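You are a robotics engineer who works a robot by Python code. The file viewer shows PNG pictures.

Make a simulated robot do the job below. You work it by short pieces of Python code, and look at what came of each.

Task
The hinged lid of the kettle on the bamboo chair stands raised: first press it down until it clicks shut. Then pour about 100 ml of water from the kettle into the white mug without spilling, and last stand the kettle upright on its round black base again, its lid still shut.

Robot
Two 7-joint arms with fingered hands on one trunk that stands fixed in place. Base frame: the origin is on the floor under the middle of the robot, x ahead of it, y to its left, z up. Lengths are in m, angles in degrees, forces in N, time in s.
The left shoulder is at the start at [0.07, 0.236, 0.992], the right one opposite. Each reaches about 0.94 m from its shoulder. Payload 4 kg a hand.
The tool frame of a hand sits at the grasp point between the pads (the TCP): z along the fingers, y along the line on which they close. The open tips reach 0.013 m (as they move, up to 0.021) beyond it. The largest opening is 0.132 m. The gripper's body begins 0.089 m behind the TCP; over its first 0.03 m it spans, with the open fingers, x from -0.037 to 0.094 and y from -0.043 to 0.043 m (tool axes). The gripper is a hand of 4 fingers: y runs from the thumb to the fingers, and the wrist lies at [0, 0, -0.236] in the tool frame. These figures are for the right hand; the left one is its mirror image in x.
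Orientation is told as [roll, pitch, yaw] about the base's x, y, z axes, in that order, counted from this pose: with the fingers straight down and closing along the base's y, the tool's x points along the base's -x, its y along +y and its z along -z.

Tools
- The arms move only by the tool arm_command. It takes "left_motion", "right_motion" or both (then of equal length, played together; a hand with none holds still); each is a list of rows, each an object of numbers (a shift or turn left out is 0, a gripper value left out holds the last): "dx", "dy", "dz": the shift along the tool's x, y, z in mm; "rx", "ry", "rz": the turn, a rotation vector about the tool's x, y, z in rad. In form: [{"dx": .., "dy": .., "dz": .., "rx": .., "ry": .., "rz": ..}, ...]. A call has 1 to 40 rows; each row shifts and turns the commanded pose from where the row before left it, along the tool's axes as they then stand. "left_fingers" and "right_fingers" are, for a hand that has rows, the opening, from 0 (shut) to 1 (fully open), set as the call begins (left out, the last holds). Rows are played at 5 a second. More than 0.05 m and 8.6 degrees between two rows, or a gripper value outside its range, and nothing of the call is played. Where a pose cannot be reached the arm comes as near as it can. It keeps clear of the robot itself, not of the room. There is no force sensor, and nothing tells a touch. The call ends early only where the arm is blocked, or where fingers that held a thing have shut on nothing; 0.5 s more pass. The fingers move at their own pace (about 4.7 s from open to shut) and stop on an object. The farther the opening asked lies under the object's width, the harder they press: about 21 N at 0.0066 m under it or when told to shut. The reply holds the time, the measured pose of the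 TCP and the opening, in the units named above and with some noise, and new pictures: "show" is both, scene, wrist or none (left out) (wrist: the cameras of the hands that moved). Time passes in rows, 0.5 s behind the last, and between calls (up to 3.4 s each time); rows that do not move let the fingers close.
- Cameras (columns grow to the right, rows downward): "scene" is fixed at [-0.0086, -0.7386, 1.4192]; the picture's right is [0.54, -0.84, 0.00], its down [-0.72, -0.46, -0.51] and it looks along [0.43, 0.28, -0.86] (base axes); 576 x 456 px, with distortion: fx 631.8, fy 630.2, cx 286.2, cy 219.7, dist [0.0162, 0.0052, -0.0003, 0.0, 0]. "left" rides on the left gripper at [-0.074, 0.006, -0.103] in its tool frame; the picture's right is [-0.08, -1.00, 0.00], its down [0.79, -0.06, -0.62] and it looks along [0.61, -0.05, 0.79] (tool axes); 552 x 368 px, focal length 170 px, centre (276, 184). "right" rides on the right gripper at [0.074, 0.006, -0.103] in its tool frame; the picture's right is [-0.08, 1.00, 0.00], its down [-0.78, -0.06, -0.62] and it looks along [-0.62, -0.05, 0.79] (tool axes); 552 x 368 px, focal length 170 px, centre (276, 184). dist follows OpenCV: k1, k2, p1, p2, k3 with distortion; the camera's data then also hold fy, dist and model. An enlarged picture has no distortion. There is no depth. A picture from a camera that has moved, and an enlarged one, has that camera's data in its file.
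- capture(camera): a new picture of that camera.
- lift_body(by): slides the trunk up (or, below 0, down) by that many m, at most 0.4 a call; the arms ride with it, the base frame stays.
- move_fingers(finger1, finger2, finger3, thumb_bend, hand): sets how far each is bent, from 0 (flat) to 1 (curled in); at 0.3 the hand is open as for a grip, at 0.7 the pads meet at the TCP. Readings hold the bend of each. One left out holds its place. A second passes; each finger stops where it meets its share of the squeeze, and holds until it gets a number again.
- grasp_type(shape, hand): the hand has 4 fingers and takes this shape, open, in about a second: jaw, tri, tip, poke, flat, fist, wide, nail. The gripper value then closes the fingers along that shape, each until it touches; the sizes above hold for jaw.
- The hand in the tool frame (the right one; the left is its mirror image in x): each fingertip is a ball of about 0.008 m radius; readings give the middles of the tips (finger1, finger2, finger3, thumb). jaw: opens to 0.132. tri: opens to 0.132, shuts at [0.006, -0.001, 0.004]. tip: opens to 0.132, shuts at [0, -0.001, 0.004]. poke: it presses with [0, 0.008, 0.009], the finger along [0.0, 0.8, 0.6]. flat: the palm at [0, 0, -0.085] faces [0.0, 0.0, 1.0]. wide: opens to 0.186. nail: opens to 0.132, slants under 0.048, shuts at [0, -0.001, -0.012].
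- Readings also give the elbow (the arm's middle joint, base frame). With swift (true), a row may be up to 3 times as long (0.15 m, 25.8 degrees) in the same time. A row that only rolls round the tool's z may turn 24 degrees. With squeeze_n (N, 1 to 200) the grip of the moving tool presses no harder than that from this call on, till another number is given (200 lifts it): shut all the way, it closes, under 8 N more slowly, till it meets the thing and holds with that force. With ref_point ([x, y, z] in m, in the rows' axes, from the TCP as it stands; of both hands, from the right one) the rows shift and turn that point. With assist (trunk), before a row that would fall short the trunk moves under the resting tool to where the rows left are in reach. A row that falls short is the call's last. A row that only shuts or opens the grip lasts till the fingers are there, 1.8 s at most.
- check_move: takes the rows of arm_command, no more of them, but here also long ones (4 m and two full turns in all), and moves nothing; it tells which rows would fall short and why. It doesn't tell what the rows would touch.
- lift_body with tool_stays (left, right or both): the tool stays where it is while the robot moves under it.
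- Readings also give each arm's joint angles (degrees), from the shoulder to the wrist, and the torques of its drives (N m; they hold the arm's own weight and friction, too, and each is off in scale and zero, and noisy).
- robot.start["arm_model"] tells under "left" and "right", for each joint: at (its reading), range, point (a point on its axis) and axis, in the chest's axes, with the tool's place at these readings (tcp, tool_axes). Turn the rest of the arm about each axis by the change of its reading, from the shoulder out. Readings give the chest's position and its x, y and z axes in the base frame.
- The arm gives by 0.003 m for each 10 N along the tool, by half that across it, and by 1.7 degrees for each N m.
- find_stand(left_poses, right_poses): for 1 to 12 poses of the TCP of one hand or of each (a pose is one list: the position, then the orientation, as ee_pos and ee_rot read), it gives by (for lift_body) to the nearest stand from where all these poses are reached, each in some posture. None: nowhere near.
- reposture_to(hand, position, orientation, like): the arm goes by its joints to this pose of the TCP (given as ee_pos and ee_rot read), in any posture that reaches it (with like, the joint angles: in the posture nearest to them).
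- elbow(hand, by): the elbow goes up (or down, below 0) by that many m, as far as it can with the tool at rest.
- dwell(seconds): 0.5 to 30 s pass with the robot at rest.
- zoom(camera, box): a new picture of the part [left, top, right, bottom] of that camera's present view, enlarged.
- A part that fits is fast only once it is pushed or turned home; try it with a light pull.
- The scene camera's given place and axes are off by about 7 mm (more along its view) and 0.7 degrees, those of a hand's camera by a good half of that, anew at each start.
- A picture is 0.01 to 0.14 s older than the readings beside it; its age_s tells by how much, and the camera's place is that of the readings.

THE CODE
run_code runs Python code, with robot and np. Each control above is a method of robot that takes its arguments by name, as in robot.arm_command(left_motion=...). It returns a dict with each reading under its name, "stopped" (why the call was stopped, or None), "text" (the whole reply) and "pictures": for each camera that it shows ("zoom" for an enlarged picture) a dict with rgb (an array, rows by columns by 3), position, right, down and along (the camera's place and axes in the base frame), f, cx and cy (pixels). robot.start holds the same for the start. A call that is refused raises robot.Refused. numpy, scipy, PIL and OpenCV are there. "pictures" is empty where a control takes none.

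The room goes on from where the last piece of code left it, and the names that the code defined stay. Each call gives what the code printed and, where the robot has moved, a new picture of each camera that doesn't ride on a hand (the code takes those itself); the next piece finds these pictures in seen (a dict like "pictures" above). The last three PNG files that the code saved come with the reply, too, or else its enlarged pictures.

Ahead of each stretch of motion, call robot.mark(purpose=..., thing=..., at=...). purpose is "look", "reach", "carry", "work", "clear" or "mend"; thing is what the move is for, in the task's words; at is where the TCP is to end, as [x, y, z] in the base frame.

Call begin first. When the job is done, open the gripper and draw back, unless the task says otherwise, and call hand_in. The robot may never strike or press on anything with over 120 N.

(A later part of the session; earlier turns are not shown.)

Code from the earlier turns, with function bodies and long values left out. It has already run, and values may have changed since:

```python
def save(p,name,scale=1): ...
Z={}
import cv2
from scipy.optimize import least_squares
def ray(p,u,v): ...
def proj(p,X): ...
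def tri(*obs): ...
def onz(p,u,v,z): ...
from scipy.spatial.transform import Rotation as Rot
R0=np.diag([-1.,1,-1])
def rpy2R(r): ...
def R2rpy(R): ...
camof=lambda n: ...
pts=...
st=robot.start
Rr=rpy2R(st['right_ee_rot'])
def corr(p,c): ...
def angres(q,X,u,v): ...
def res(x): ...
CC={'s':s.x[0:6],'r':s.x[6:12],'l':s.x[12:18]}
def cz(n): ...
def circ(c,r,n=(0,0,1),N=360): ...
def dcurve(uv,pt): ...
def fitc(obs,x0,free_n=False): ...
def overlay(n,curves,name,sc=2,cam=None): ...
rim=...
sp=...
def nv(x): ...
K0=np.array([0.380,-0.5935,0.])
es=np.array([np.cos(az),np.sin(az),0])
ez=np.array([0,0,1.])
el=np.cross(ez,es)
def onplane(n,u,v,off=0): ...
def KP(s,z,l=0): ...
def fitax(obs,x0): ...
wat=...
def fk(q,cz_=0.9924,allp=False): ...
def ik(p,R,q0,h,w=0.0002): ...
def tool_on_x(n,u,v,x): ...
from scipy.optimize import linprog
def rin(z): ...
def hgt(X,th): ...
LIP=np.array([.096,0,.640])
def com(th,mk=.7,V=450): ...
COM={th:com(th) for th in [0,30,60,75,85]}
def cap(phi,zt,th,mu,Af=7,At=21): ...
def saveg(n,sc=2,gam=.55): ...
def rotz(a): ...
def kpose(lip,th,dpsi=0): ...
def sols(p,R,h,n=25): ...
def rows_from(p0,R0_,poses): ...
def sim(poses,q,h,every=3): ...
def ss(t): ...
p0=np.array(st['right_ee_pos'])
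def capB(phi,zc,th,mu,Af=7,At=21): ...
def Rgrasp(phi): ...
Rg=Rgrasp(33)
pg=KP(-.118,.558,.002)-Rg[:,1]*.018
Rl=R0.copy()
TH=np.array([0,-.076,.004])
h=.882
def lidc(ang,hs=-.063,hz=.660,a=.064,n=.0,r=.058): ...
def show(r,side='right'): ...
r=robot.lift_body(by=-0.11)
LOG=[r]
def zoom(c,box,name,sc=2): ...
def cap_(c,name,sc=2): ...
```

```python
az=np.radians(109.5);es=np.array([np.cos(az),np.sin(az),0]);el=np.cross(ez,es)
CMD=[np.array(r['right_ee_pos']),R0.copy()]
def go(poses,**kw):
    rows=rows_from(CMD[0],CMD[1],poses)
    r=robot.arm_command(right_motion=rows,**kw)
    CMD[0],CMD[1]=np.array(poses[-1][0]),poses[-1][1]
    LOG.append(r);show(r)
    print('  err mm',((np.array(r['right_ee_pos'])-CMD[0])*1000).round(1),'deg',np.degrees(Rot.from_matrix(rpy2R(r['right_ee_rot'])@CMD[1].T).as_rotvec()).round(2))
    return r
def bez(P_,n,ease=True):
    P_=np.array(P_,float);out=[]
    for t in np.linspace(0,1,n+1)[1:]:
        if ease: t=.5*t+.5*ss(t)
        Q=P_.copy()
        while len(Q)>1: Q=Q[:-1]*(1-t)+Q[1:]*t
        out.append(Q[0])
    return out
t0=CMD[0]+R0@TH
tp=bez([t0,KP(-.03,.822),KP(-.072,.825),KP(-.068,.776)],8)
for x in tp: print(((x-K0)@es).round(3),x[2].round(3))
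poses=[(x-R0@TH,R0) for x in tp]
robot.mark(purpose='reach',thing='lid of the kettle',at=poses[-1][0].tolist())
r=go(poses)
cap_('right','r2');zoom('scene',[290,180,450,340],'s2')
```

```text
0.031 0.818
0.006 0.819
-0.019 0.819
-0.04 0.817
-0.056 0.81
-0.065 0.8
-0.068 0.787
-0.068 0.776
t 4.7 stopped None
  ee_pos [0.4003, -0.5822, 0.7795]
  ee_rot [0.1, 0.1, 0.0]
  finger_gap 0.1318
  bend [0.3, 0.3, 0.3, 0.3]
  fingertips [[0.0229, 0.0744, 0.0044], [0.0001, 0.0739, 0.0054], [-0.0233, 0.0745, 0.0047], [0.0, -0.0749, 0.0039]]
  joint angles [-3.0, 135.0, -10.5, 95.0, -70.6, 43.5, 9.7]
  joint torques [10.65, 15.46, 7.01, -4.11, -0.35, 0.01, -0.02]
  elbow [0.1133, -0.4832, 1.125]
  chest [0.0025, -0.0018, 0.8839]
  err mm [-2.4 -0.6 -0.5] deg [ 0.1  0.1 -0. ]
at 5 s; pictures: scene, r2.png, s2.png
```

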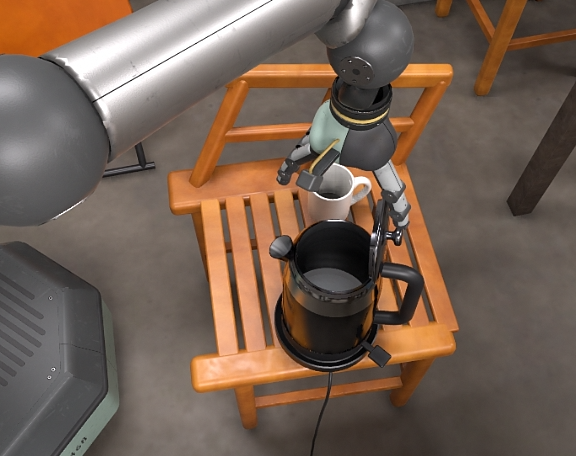

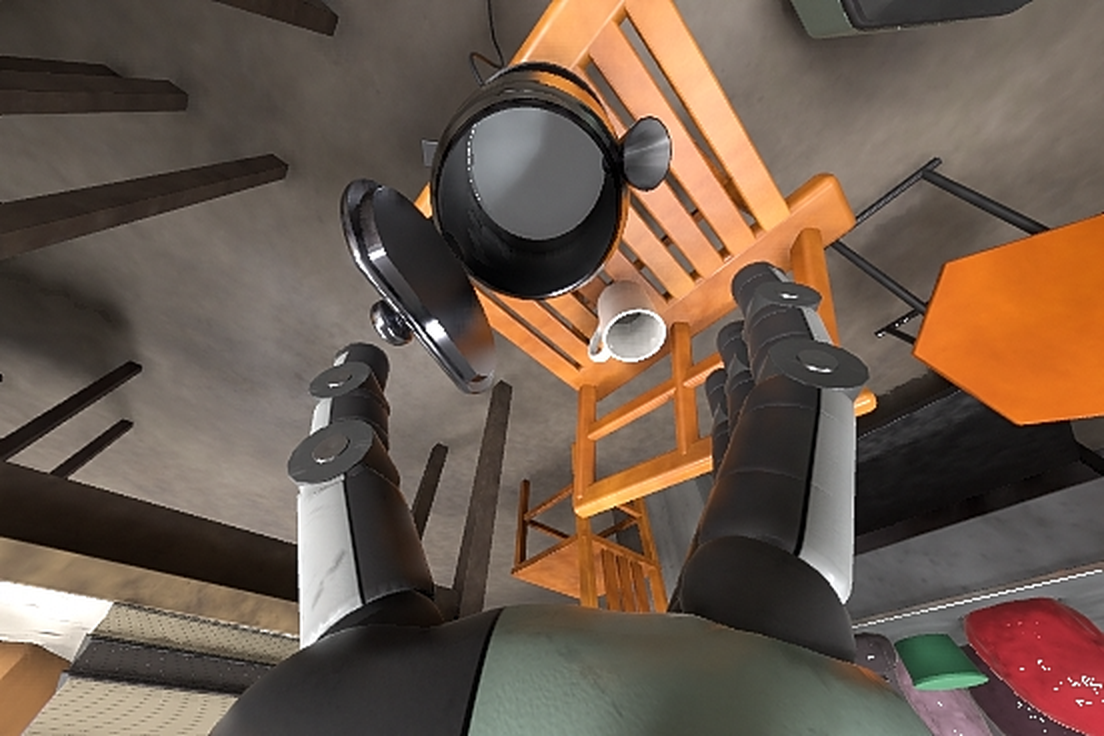

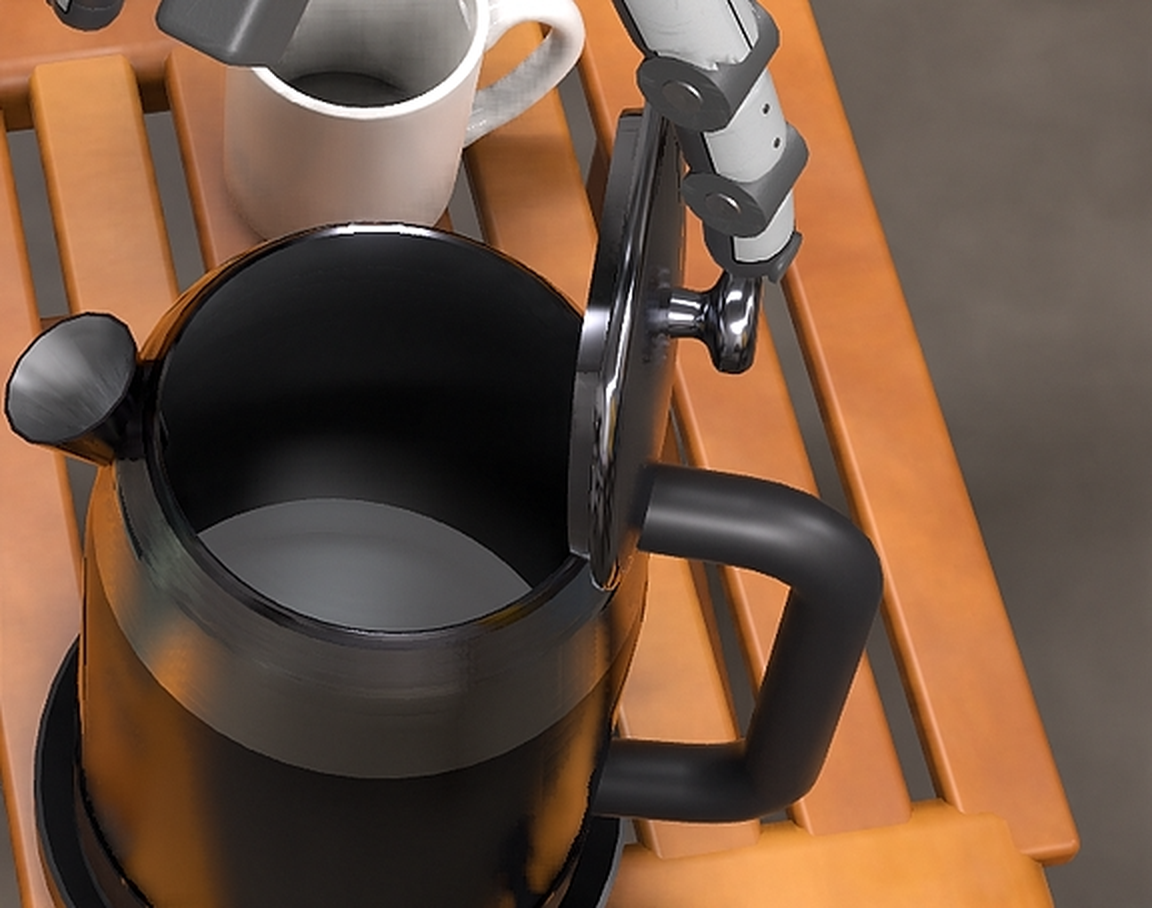

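```python
zoom('right',[200,30,350,160],'r2k');zoom('right',[290,48,350,103],'r2s');zoom('scene',[262,225,312,270],'s2s')
overlay('r2k',[circ(rim[:3],rim[3]),circ(KP(0,wat[0]),wat[1]),circ(KP(0,.447),.072),circ(sp[:3],sp[3],nv(sp))],'r2k.png')
print(tri((cz('s_k'),398,127),(cz('r_k'),144,276),(cz('r2'),390/2,323/2)))
```

```text
(array([ 0.4029, -0.6603,  0.7419]), [0.0001, 0.0006, 0.0006])
at 5 s; pictures: r2s.png, s2s.png, r2k.png
```

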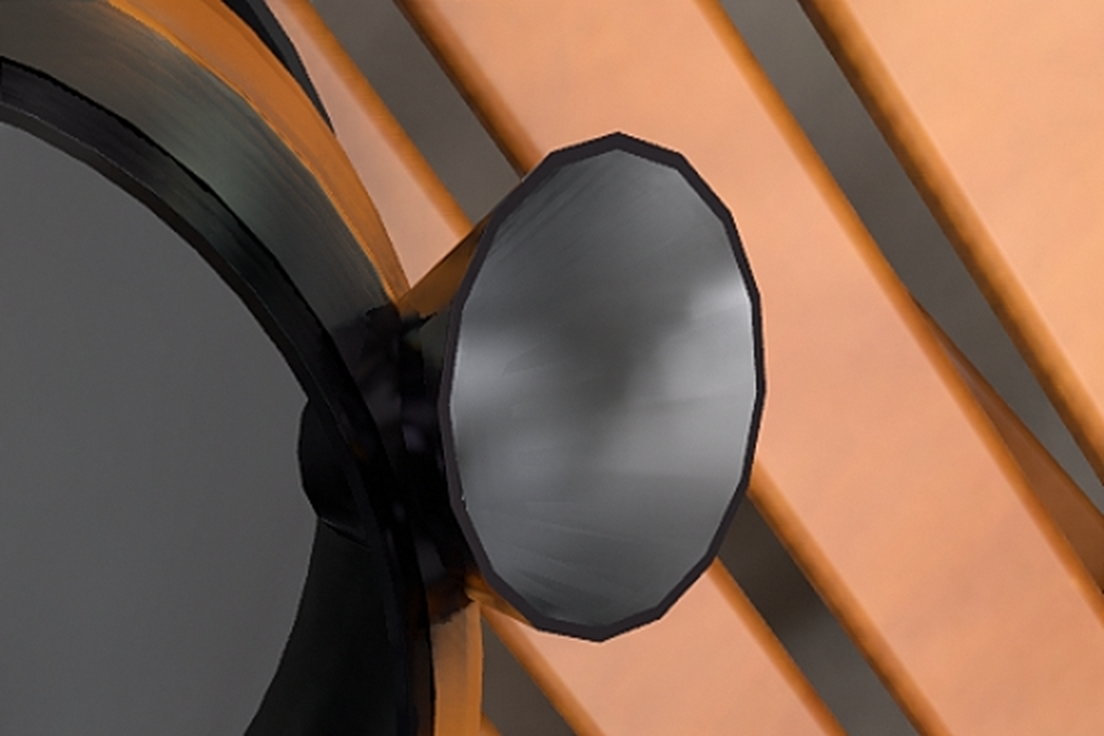

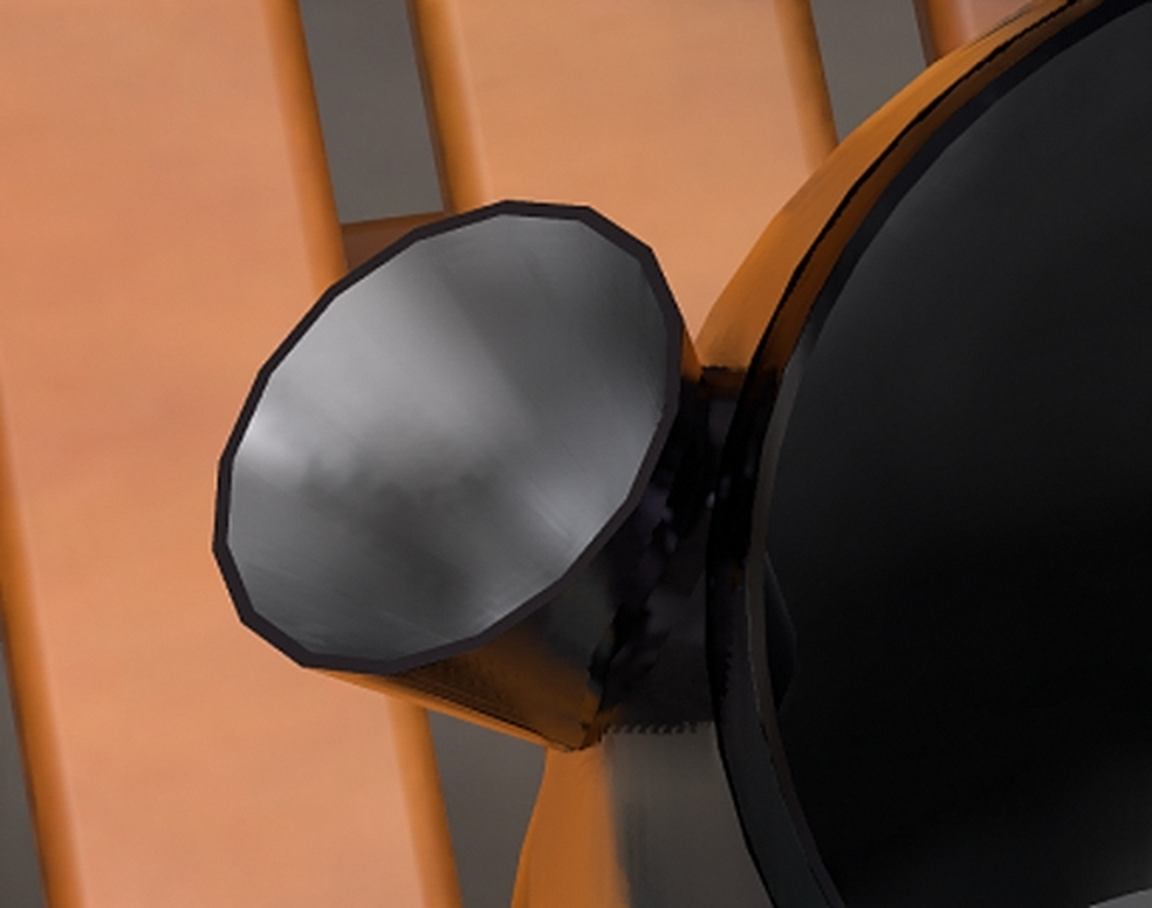

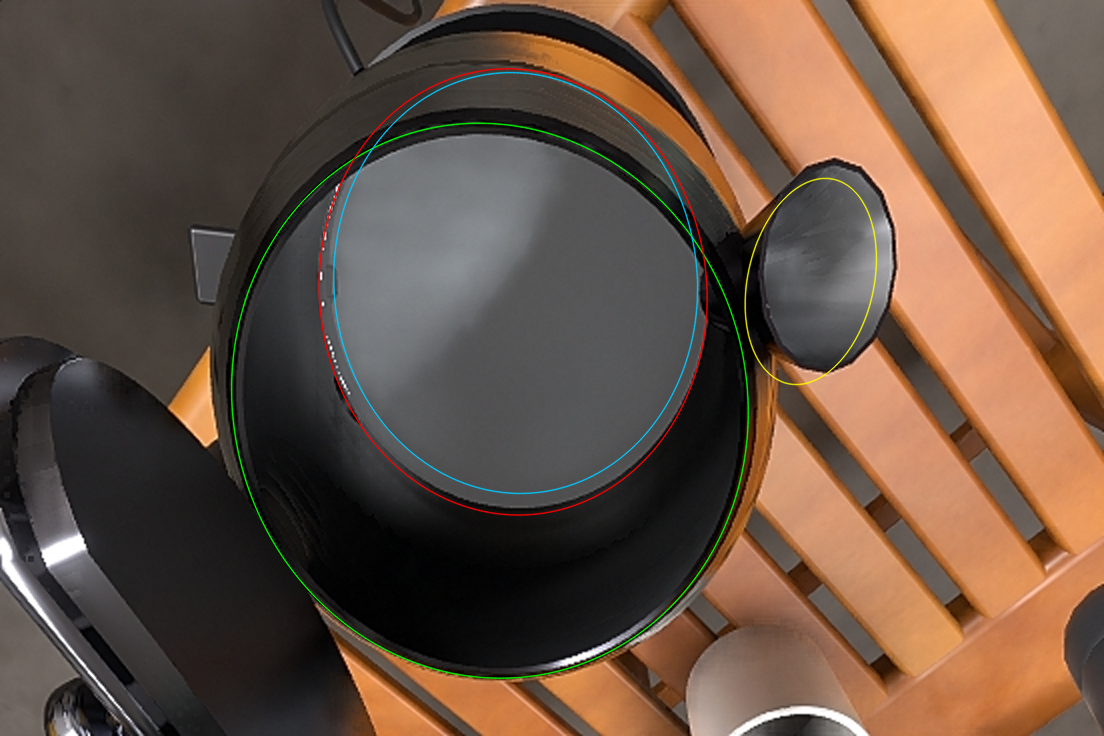

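```python
vr=[(617,131),(683,154),(732,213),(761,296),(766,391),(751,482),(718,561),(666,619),(601,642),(533,627),(478,573),(445,489),(438,393),(452,301),(490,218),(549,153)]
vs=[(503,200),(588,206),(652,247),(684,320),(677,411),(637,505),(567,590),(479,649),(385,675),(303,666),(240,622),(212,550),(219,462),(259,370),(327,288),(412,229)]
best=[]
for k in range(16):
    T=[tri((cz('r2s'),vr[i][0]/2,vr[i][1]/2),(cz('s2s'),vs[(i+k)%16][0]/2,vs[(i+k)%16][1]/2)) for i in range(16)]
    X=np.array([t[0] for t in T]);rr=np.linalg.norm(X-X.mean(0),axis=1);best.append((rr.std(),k,np.mean([t[1][0] for t in T]),np.std([t[1][0] for t in T]),rr.mean()))
print(sorted(best)[:3]);k=sorted(best)[0][1]
for i in range(0,16,2): pts['V%d'%i]=[('r2s',)+vr[i],('s2s',)+vs[(i+k)%16]]
pts['knob']=[('s_k',796,254),('r_k',288,552),('r2',390,323)]
pts['sw']=[('s_h',480,853),('r_in',240,262),('r2k',189,227)]
pts['I'].append(('r2k',963,636));pts['J'].append(('r2k',910,679));pts['H'].append(('r2k',1071,553))
names=list(pts)
X0=np.concatenate([tri(*[(cz(n),u/2,v/2) for n,u,v in pts[k_]])[0] for k_ in names])
R2_=rpy2R(r['right_ee_rot']);p2_=np.array(r['right_ee_pos'])
def res2(x):
    rr=list(res(x[:-6]));C={'s':x[0:6],'r':x[6:12]}
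    for j,(a,b,c) in enumerate([((393,296),(830,568),(682,91)),((412,134),(903,722),(722,206))]):
        t=x[len(x)-6+3*j:][:3]
        rr+=list(angres(corr(Z['r_th'],C['r']),p0+Rr@t,a[0]/2,a[1]/2)/.008)+list(angres(corr(Z['s_hand'],C['s']),p0+Rr@t,b[0]/2,b[1]/2)/.001)+list(angres(corr(Z['s2'],C['s']),p2_+R2_@t,c[0]/2,c[1]/2)/.001)
    return np.array(rr)
s=least_squares(res2,np.concatenate([CC['s'],CC['r'],CC['l'],X0,[.0115,-.0575,-.049,.01,-.071,-.0185]]))
print(s.cost,len(s.fun),np.abs(s.fun).max());print(s.x[:18].reshape(3,6).round(4),s.x[-6:])
CC={'s':s.x[0:6],'r':s.x[6:12],'l':s.x[12:18]}
for i,k_ in enumerate(names):
    if k_ in 'ACJ' or len(k_)>1: print(k_,s.x[18+3*i:21+3*i].round(4))
mug=fitc([('s_m',2,[(220,355),(470,143),(742,365),(490,578)]),('r_m',2,[(240,517),(320,446),(401,515),(322,586)]),('l_m',2,[(426,440),(497,515),(724,280),(650,204)])],[.57,-.48,.51,.04])
rim=fitc([('s2',2,[(380,236),(159,410),(410,631)]),('r2k',2,[(245,385),(475,134),(505,667),(736,420)]),('r_in',2,[(230,480),(410,274),(707,570)])],[.38,-.593,.656,.055])
wt=fitc([('s_k',2,[(470,399),(368,427),(630,474),(560,418)]),('r_k',2,[(645,414),(510,355),(570,397),(477,260)]),('r2k',2,[(520,508),(321,285),(706,330),(400,462),(650,452)])],[.38,-.593,.477,.07])
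VS=np.array([tri((cz('r2s'),vr[i][0]/2,vr[i][1]/2),(cz('s2s'),vs[(i+k)%16][0]/2,vs[(i+k)%16][1]/2))[0] for i in range(16)])
n_=np.linalg.svd(VS-VS.mean(0))[2][2];n_*=np.sign(n_[2]);print('spout',VS.mean(0),n_,np.degrees(np.arctan2(n_[1],n_[0])),VS[np.argmin(VS[:,2])])
d=VS.mean(0)-rim[:3];print(np.degrees(np.arctan2(d[1],d[0])),np.hypot(*d[:2]))
```

```text
[(np.float64(0.0005962727324972523), 9, np.float64(0.00058125), np.float64(0.00015090870584562045), np.float64(0.019278986036056992)), (np.float64(0.0015788106800675482), 10, np.float64(0.00166875), np.float64(0.0009929241851722617), np.float64(0.0183232000896133)), (np.float64(0.007608721067737107), 11, np.float64(0.003325), np.float64(0.0017089836160712603), np.float64(0.02910001578007946))]
27.09795579485247 252 2.1206964892610367
[[ 0.0067 -0.0106 -0.0022 -0.0074  0.0101  0.0015]
 [ 0.002   0.0008 -0.0013  0.0061  0.0028  0.0038]
 [ 0.0008  0.0004  0.0013  0.0021 -0.0034  0.0013]] [ 0.01085206 -0.0568127  -0.04853935  0.01006585 -0.07095198 -0.01755458]
A [ 0.4607 -0.2738  0.4108]
C [ 0.2332 -0.4749  0.4102]
J [ 0.5723 -0.4019  0.4129]
V0 [ 0.3333 -0.5186  0.6442]
V2 [ 0.3403 -0.5063  0.6378]
V4 [ 0.3544 -0.5012  0.6372]
V6 [ 0.3673 -0.5055  0.6423]
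V8 [ 0.372  -0.5177  0.6496]
V10 [ 0.3637 -0.5313  0.6587]
V12 [ 0.3497 -0.5355  0.6586]
V14 [ 0.3383 -0.5302  0.6504]
knob [ 0.4024 -0.6606  0.7399]
sw [ 0.3424 -0.7124  0.4528]
[ 0.5714 -0.4852  0.5072  0.0402] [0.2 1.1 0.6 0.7 1.6 2.3 0.9 1.  1.5 0.3 0.6 0.7]
[ 0.3784 -0.5929  0.6573  0.0543] [1.7 1.2 0.3 1.  1.3 0.9 1.  0.7 1.9 0.7]
[ 0.3762 -0.5928  0.4791  0.0711] [1.7 2.5 1.1 0.9 0.7 5.4 1.3 0.4 1.3 1.1 0.4 0.6 1.8]
spout [ 0.3523625 -0.518325   0.6473125] [-0.16289289  0.53221059  0.83079347] 107.01769819237767 [ 0.3469 -0.5028  0.6367]
109.21103290792244 0.07901030649673332
at 5 s; pictures: none, as the robot has not moved
```

```python
K0=np.array([0.378,-0.593,0.]);LIP=np.array([.095,0,.6365])
tp=[]
for t in np.linspace(0,1,15)[1:]:
    e=.35*t+.65*ss(t);a=np.radians(92+(8.6-92)*e);rad=.117+(.104-.117)*min(1,e*1.6)
    tp.append(KP(-.063+rad*np.cos(a),.658+rad*np.sin(a),-.003))
print([(round((x-K0)@es,3),round(x[2],4)) for x in tp])
poses=[(x-R0@TH,R0) for x in tp]
robot.mark(purpose='work',thing='lid of the kettle',at=poses[-1][0].tolist())
r=go(poses)
zoom('right',[110,60,290,230],'r3');zoom('scene',[260,180,440,340],'s3');zoom('left',[440,130,552,215],'l3')
```

```text
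[(np.float64(-0.061), np.float64(0.7743)), (np.float64(-0.053), np.float64(0.7727)), (np.float64(-0.042), np.float64(0.7699)), (np.float64(-0.03), np.float64(0.7653)), (np.float64(-0.018), np.float64(0.7587)), (np.float64(-0.006), np.float64(0.7502)), (np.float64(0.005), np.float64(0.74)), (np.float64(0.014), np.float64(0.7286)), (np.float64(0.022), np.float64(0.7174)), (np.float64(0.029), np.float64(0.7063)), (np.float64(0.034), np.float64(0.6957)), (np.float64(0.037), np.float64(0.6863)), (np.float64(0.039), np.float64(0.6787)), (np.float64(0.04), np.float64(0.6736))]
t 8.0 stopped None
  ee_pos [0.3655, -0.4779, 0.6798]
  ee_rot [-0.1, 0.1, 0.0]
  finger_gap 0.1318
  bend [0.3, 0.3, 0.3, 0.3]
  fingertips [[0.0229, 0.0744, 0.0044], [0.0001, 0.0739, 0.0054], [-0.0233, 0.0745, 0.0047], [0.0005, -0.0763, 0.0041]]
  joint angles [4.0, 123.8, -9.3, 122.2, -67.2, 25.6, 33.5]
  joint torques [8.14, 12.71, 7.05, -2.29, -0.22, 0.08, -0.07]
  elbow [0.0875, -0.5275, 1.0713]
  chest [0.0023, -0.0015, 0.884]
  err mm [-2.   0.6  2.2] deg [-0.1  0.1  0. ]
at 8 s; pictures: scene, r3.png, s3.png, l3.png
```

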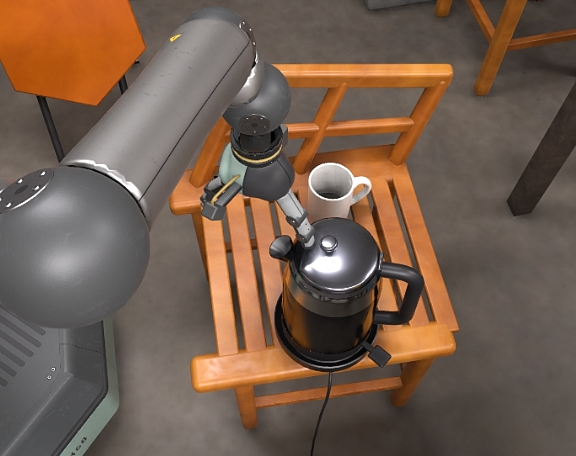

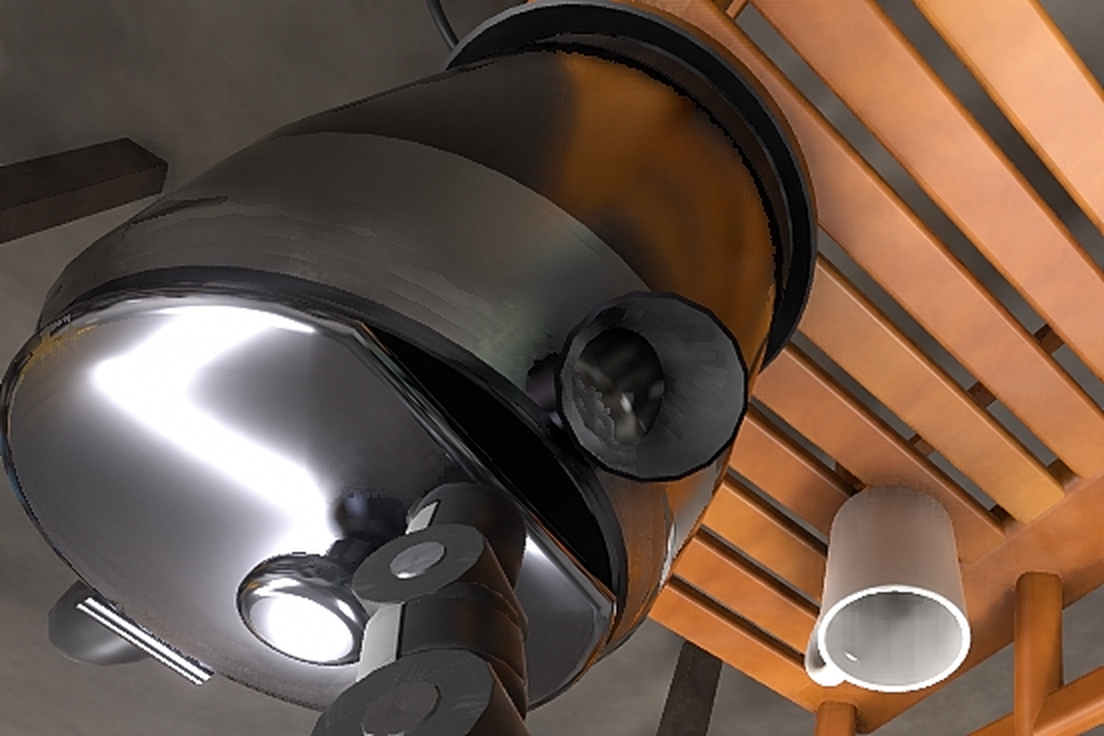

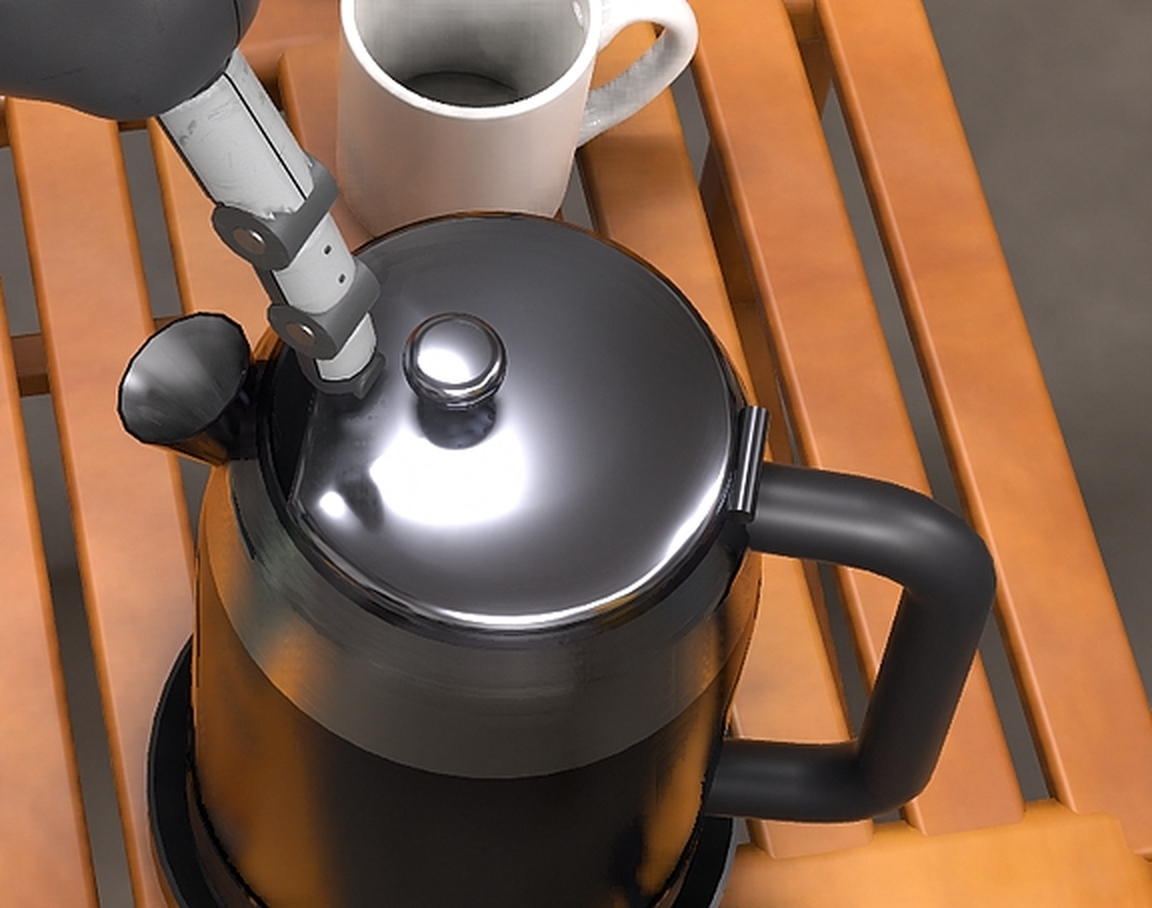

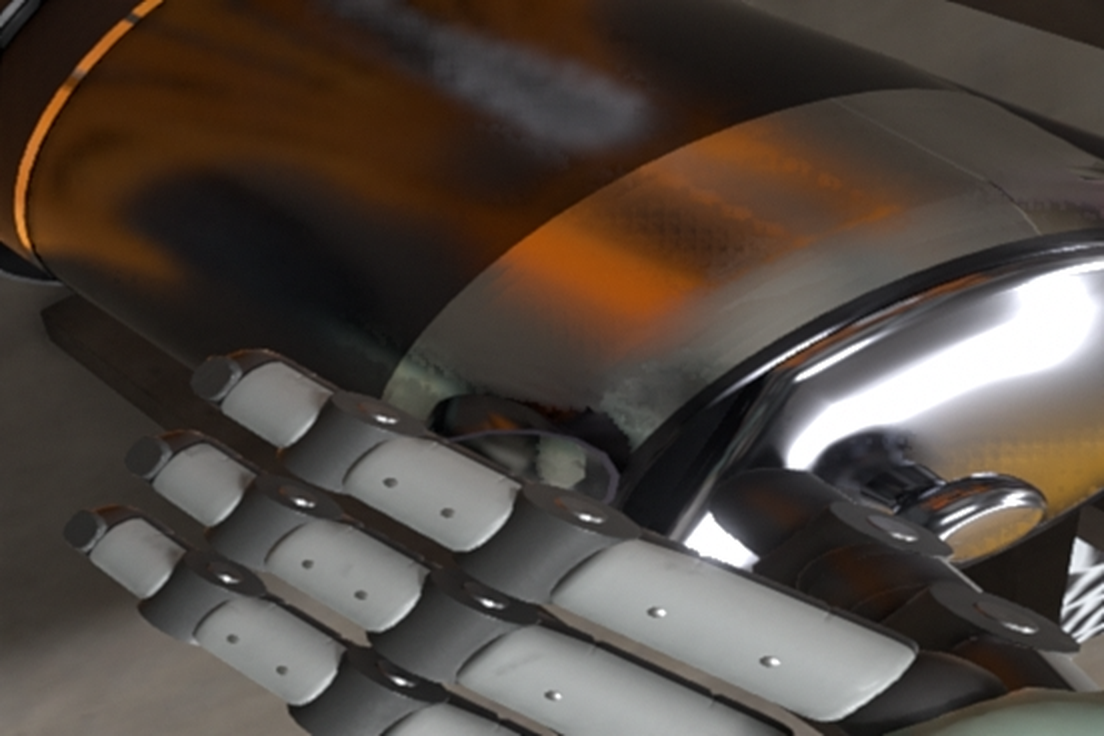

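```python
a=CMD[0].copy()
poses=[(a+(-ez*.004-es*.001)*t,R0) for t in (.35,.7,1)]
robot.mark(purpose='work',thing='lid of the kettle',at=poses[-1][0].tolist())
r=go(poses)
zoom('right',[110,60,290,230],'r4');zoom('scene',[260,180,440,340],'s4');zoom('left',[440,130,552,215],'l4')
def shift(a,b,box):
    A=np.asarray(Z[a]['rgb']).astype('float32').mean(2);B=np.asarray(Z[b]['rgb']).astype('float32').mean(2)
    x0,y0,x1,y1=box;M=np.array([[1,0,x0],[0,1,y0]],'float32')
    cc,M=cv2.findTransformECC(A[y0:y1,x0:x1].copy(),B,M,cv2.MOTION_TRANSLATION,(3,100,1e-5),None,3);return (M[:,2]-[x0,y0]).round(2),round(cc,3)
print(shift('s3','s4',[200,152,260,205]),shift('s3','s4',[55,150,125,230]),shift('l3','l4',[460,232,530,275]),Z['s3']['f'],Z['l3']['f'])
```

```text
t 8.9 stopped None
  ee_pos [0.3663, -0.479, 0.6773]
  ee_rot [-1.0, 0.1, -0.3]
  finger_gap 0.1318
  bend [0.3, 0.3, 0.3, 0.3]
  fingertips [[0.0229, 0.0744, 0.0044], [0.0001, 0.0739, 0.0054], [-0.0233, 0.0745, 0.0047], [-0.0009, -0.0764, 0.0027]]
  joint angles [3.3, 123.8, -8.9, 122.5, -67.1, 24.7, 34.1]
  joint torques [5.98, 11.81, 5.42, -2.33, -0.09, -0.32, -0.13]
  elbow [0.0917, -0.5277, 1.0718]
  chest [0.0017, -0.0004, 0.8825]
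  err mm [-1.6  0.4  3.7] deg [-1.   0.1 -0.3]
(array([0.4 , 0.05]), 0.998) (array([0.32, 0.04]), 0.998) (array([ 1.03, -1.17]), 0.994) 1789.6 735.6
at 9 s; pictures: scene, r4.png, s4.png, l4.png
```

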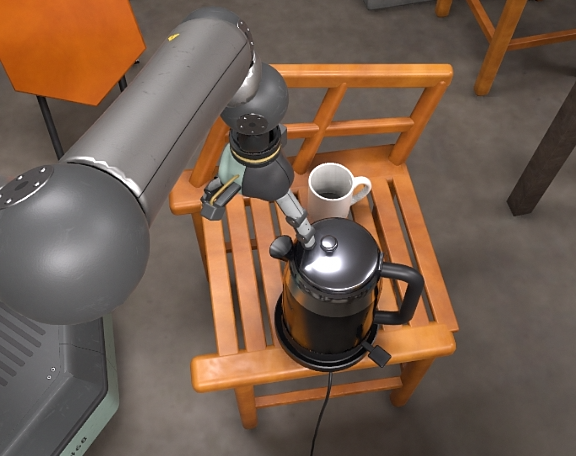

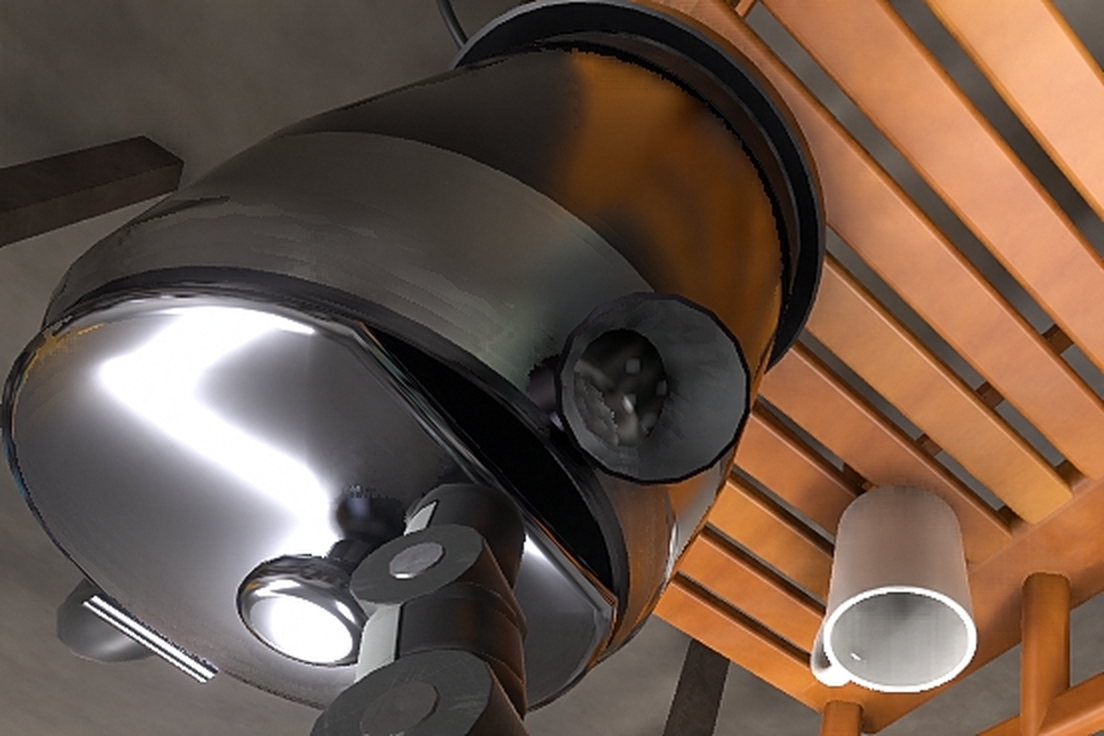

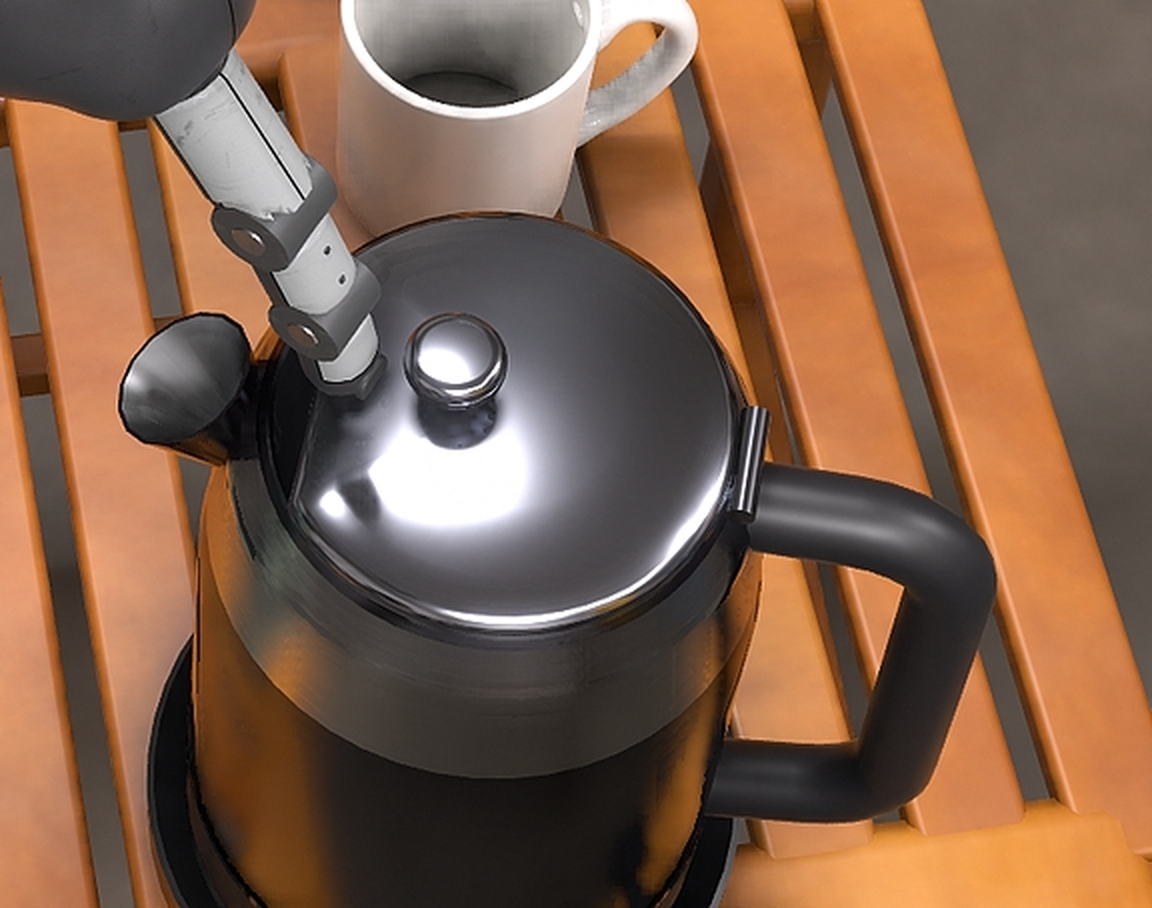

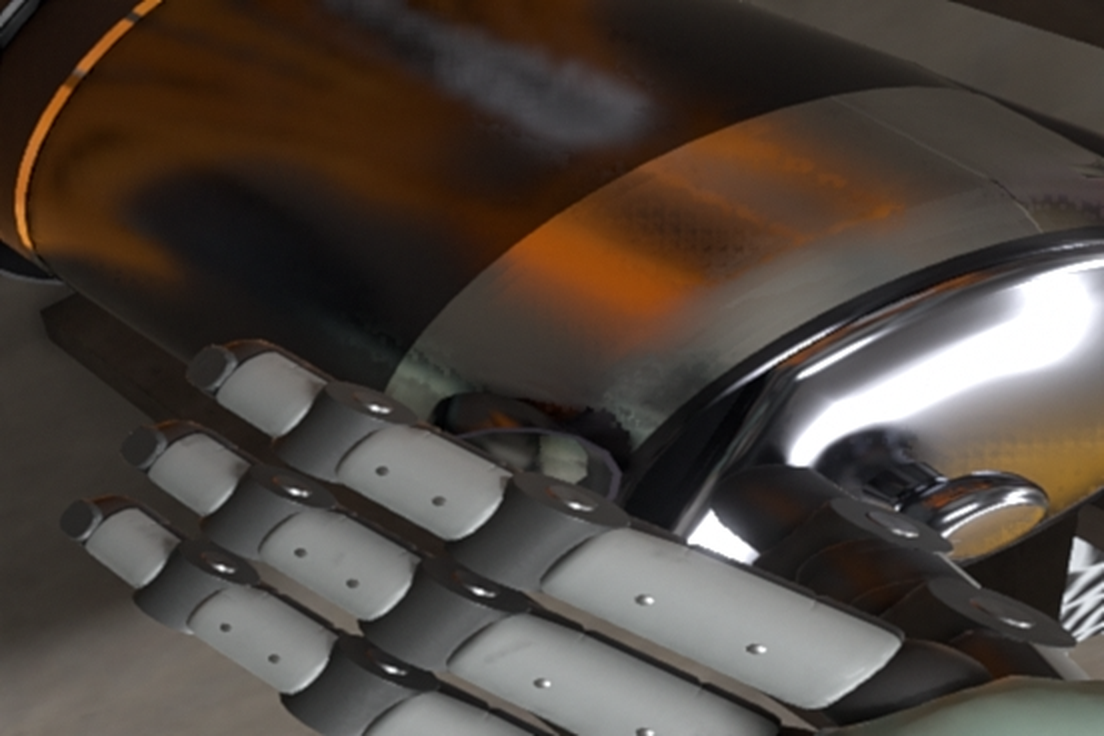

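```python
print('hinge',tri((cz('s4'),757/2,409/2),(cz('r4'),213/2,678/2)),tri((cz('s4'),741/2,515/2),(cz('r4'),87/2,600/2)))
print('corner',tri((cz('s4'),292/2,503/2),(cz('r4'),360/2,323/2)),tri((cz('l4'),772/2,373/2),(cz('r4'),614/2,600/2)))
print('knob',tri((cz('s4'),456/2,361/2),(cz('r4'),302/2,609/2),(cz('l4'),985/2,515/2)))
zoom('left',[500,150,552,196],'l4b');zoom('right',[95,110,215,190],'r4b');zoom('scene',[288,212,388,304],'s4b')
for n in ['l4b','r4b','s4b']: saveg(n,2,.6)
```

```text
hinge (array([ 0.412 , -0.6441,  0.6653]), [0.0012, 0.0012]) (array([ 0.3848, -0.6542,  0.6662]), [0.0013, 0.0013])
corner (array([ 0.3306, -0.5631,  0.665 ]), [0.0006, 0.0006]) (array([ 0.3967, -0.5399,  0.6616]), [0.0019, 0.0019])
knob (array([ 0.3745, -0.5826,  0.686 ]), [0.0019, 0.0019, 0.0018])
at 9 s; pictures: l4b.png, r4b.png, s4b.png
```

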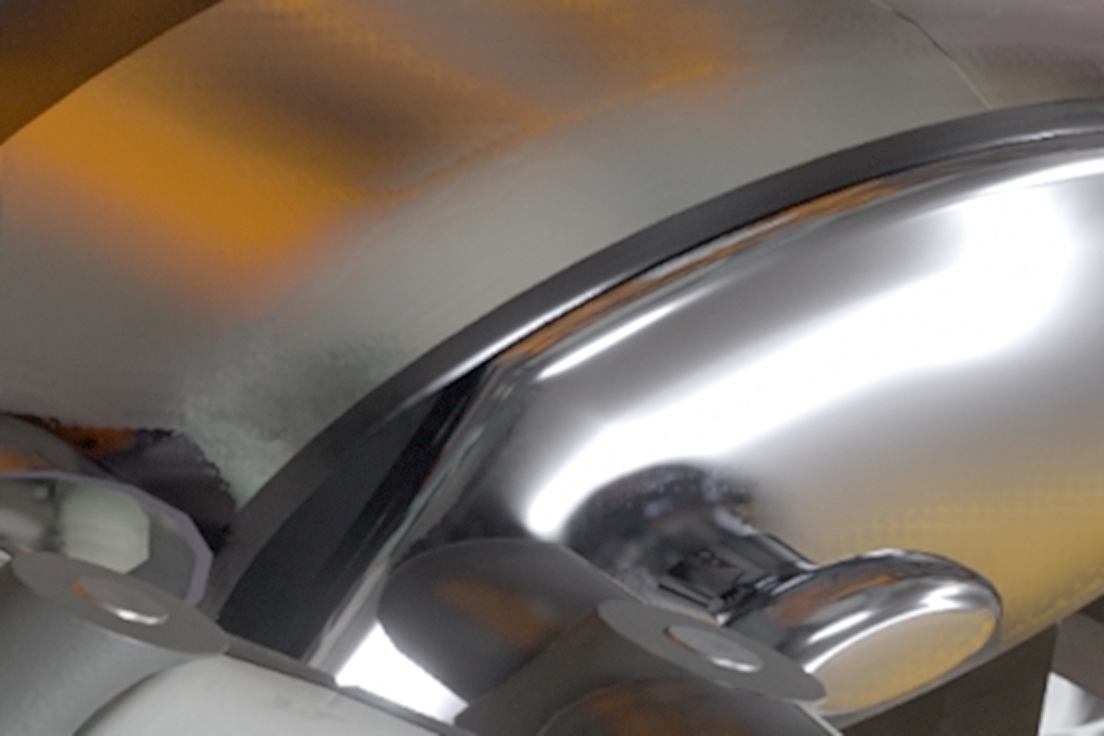

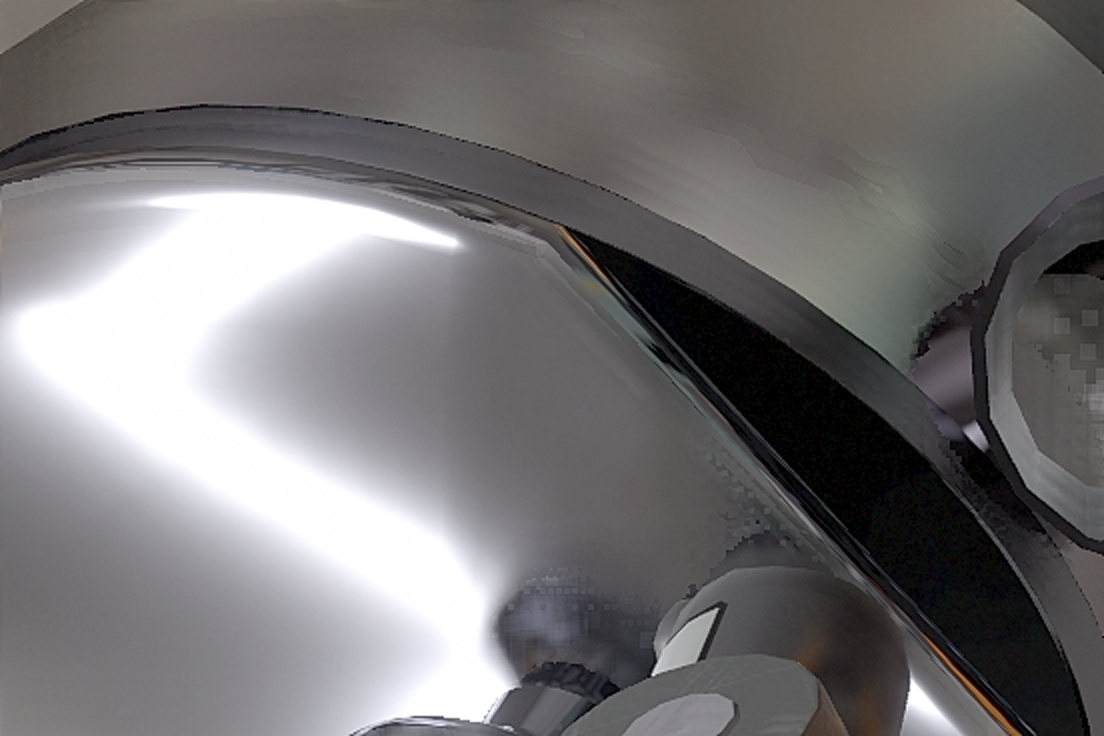

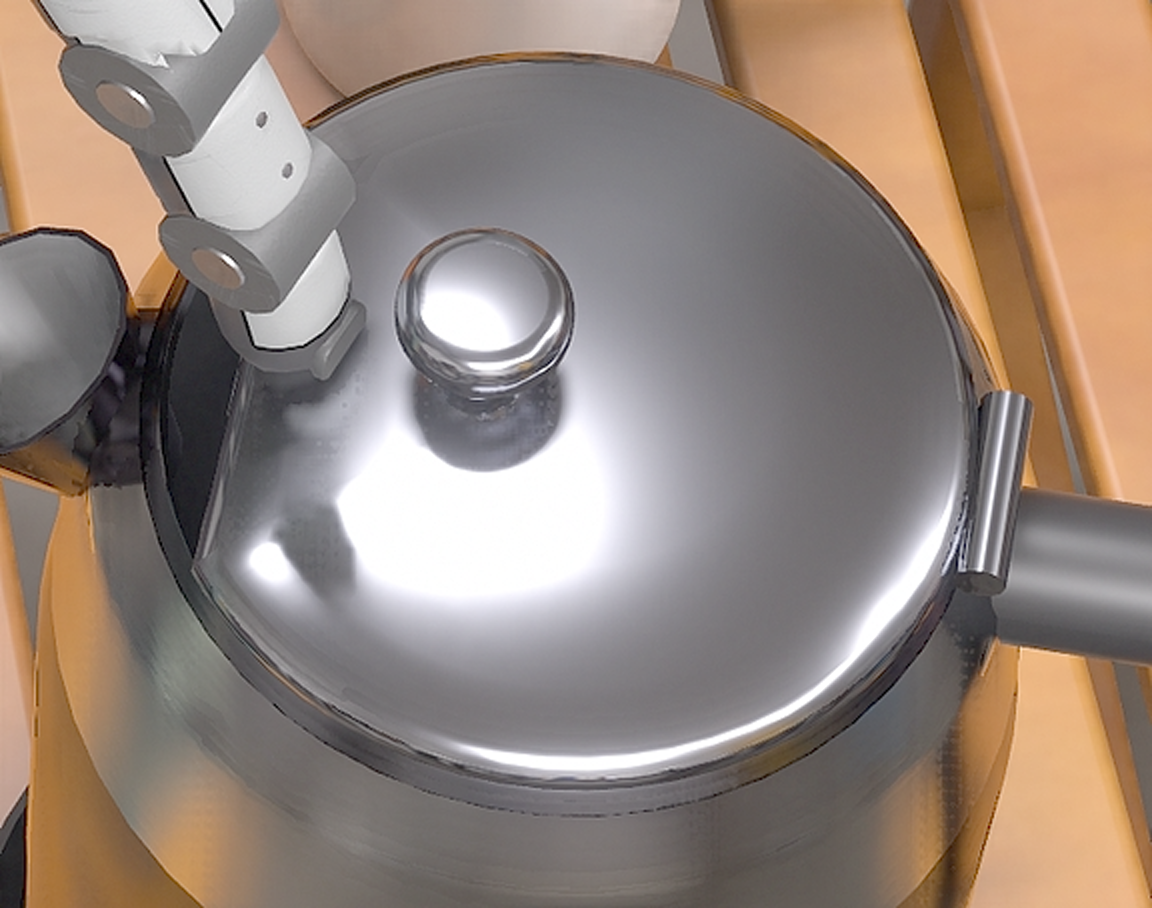

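```python
def fitt(obs,x0):
    def f(x):
        C=circ(x[:3],x[3],ez-es*x[4]);rr=[]
        for nm,sc,L in obs:
            uv=proj(cz(nm),C);rr+=[dcurve(uv,np.array(p)/sc)/Z[nm]['f']*1000*np.linalg.norm(Z[nm]['position']-x[:3]) for p in L]
        return rr
    s=least_squares(f,x0,x_scale=0.01);print(s.x.round(4),'tilt deg',np.degrees(s.x[4]).round(2),np.round(s.fun,1));return s.x
fitt([('s4b',2,[(545,51),(800,128),(930,270),(590,790),(300,686),(850,696),(193,570),(315,118)]),('r4b',2,[(0,182),(200,146),(400,172),(562,224)]),('r4',2,[(3,440),(55,568),(560,692),(618,605)])],[.378,-.593,.66,.057,0])
fitt([('s4b',2,[(590,817),(142,420),(280,708),(850,726),(190,590)]),('r4b',2,[(0,152),(205,104),(500,150),(700,235),(910,378),(1095,625)]),('r4',2,[(628,590)])],[.378,-.593,.655,.057,0])
```

```text
[ 0.3782 -0.5936  0.6655  0.0561 -0.0436] tilt deg -2.5 [0.2 1.6 1.9 2.9 1.6 1.8 2.3 0.7 2.1 1.1 1.  0.9 1.  2.5 0.1 1.4]
[ 0.3785 -0.5925  0.6558  0.0579  0.0918] tilt deg 5.26 [0.8 0.7 1.9 0.3 1.1 0.1 1.9 1.1 0.2 0.8 0.1 0.7]
at 9 s; pictures: none, as the robot has not moved
```

```python
def oncyl(n,u,v,rad,far=False,c=None):
    o,d=ray(cz(n),u/2,v/2);o2=(o-(K0 if c is None else c))[:2];a=d[:2]@d[:2];b=o2@d[:2];D=b*b-a*(o2@o2-rad*rad)
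    t=(-b+(1 if far else -1)*np.sqrt(max(D,0)))/a;return o+t*d
def seam(n,rimpts,lidpts):
    from scipy.interpolate import CubicSpline
    L=np.array(lidpts,float);cs=CubicSpline(L[:,0],L[:,1])
    for u,v in rimpts:
        X=onz(cz(n),u/2,v/2,.655);rad=(X-K0)*[1,1,0];rr=np.linalg.norm(rad)
        out=[]
        for dr in(0,.001):
            zs=np.linspace(0,.015,151);uv=proj(cz(n),X-rad/rr*dr+np.outer(zs,ez))*2;out.append(zs[np.argmin(np.abs(cs(uv[:,0])-uv[:,1]))].round(4))
        print(n,'s',((X-K0)@es).round(3),'r',rr.round(4),'gap',out)
seam('r4b',[(50,135),(205,104),(350,117),(500,150),(570,175)],[(0,182),(100,156),(200,146),(300,152),(400,172),(562,224)])
seam('l4b',[(490,313),(600,257),(800,167),(950,121),(1050,102)],[(495,360),(600,297),(800,203),(950,160),(1100,136)])
seam('s4b',[(280,708),(400,782),(590,817),(750,786),(850,726)],[(193,570),(300,686),(420,760),(590,790),(740,764),(850,696),(920,610)])
```

```text
r4b s 0.003 r 0.0566 gap [np.float64(0.0088), np.float64(0.0105)]
r4b s 0.017 r 0.0556 gap [np.float64(0.0138), np.float64(0.0082)]
r4b s 0.027 r 0.0545 gap [np.float64(0.0078), np.float64(0.0057)]
r4b s 0.036 r 0.0542 gap [np.float64(0.0077), np.float64(0.0061)]
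r4b s 0.04 r 0.0539 gap [np.float64(0.0074), np.float64(0.0059)]
l4b s 0.043 r 0.0581 gap [np.float64(0.0052), np.float64(0.0046)]
l4b s 0.034 r 0.0571 gap [np.float64(0.0043), np.float64(0.0038)]
l4b s 0.018 r 0.0579 gap [np.float64(0.0048), np.float64(0.0041)]
l4b s 0.004 r 0.0583 gap [np.float64(0.0065), np.float64(0.0054)]
l4b s -0.006 r 0.0584 gap [np.float64(0.0075), np.float64(0.0063)]
s4b s 0.03 r 0.0582 gap [np.float64(0.0117), np.float64(0.0089)]
s4b s 0.012 r 0.0583 gap [np.float64(0.0094), np.float64(0.0071)]
s4b s -0.014 r 0.0582 gap [np.float64(0.0088), np.float64(0.0065)]
s4b s -0.034 r 0.0584 gap [np.float64(0.0093), np.float64(0.0065)]
s4b s -0.046 r 0.0582 gap [np.float64(0.013), np.float64(0.0085)]
at 9 s; pictures: none, as the robot has not moved
```

```python
a=CMD[0].copy()
poses=[(x,R0) for x in bez([a,a+ez*.03,a+ez*.045+el*.025-es*.005],5)]
robot.mark(purpose='clear',thing='lid of the kettle',at=poses[-1][0].tolist())
r=go(poses,right_fingers=0.6)
zoom('right',[110,60,290,230],'r5');zoom('scene',[260,180,440,340],'s5');cap_('right','r5f')
print(shift('s4','s5',[215,152,260,205]),shift('s4','s5',[360,195,392,265]))
```

```text
t 10.3 stopped None
  ee_pos [0.3445, -0.4916, 0.7199]
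  ee_rot [0.3, 0.2, 0.1]
  finger_gap 0.0834
  bend [0.46, 0.46, 0.46, 0.44]
  fingertips [[0.0227, 0.0475, 0.005], [-0.0002, 0.0476, 0.0052], [-0.0232, 0.0484, 0.0047], [0.0004, -0.052, 0.0037]]
  joint angles [13.0, 127.0, -13.4, 122.1, -70.8, 31.1, 28.8]
  joint torques [6.14, 13.67, 8.13, -2.91, -0.39, 0.13, -0.09]
  elbow [0.0537, -0.5154, 1.09]
  chest [0.0019, -0.0014, 0.8824]
  err mm [-1.5  0.9  1.3] deg [0.3 0.2 0.1]
(array([-0.33, -0.07]), 0.998) (array([-0.25, -0.05]), 0.99)
at 10 s; pictures: scene, r5.png, s5.png, r5f.png
```

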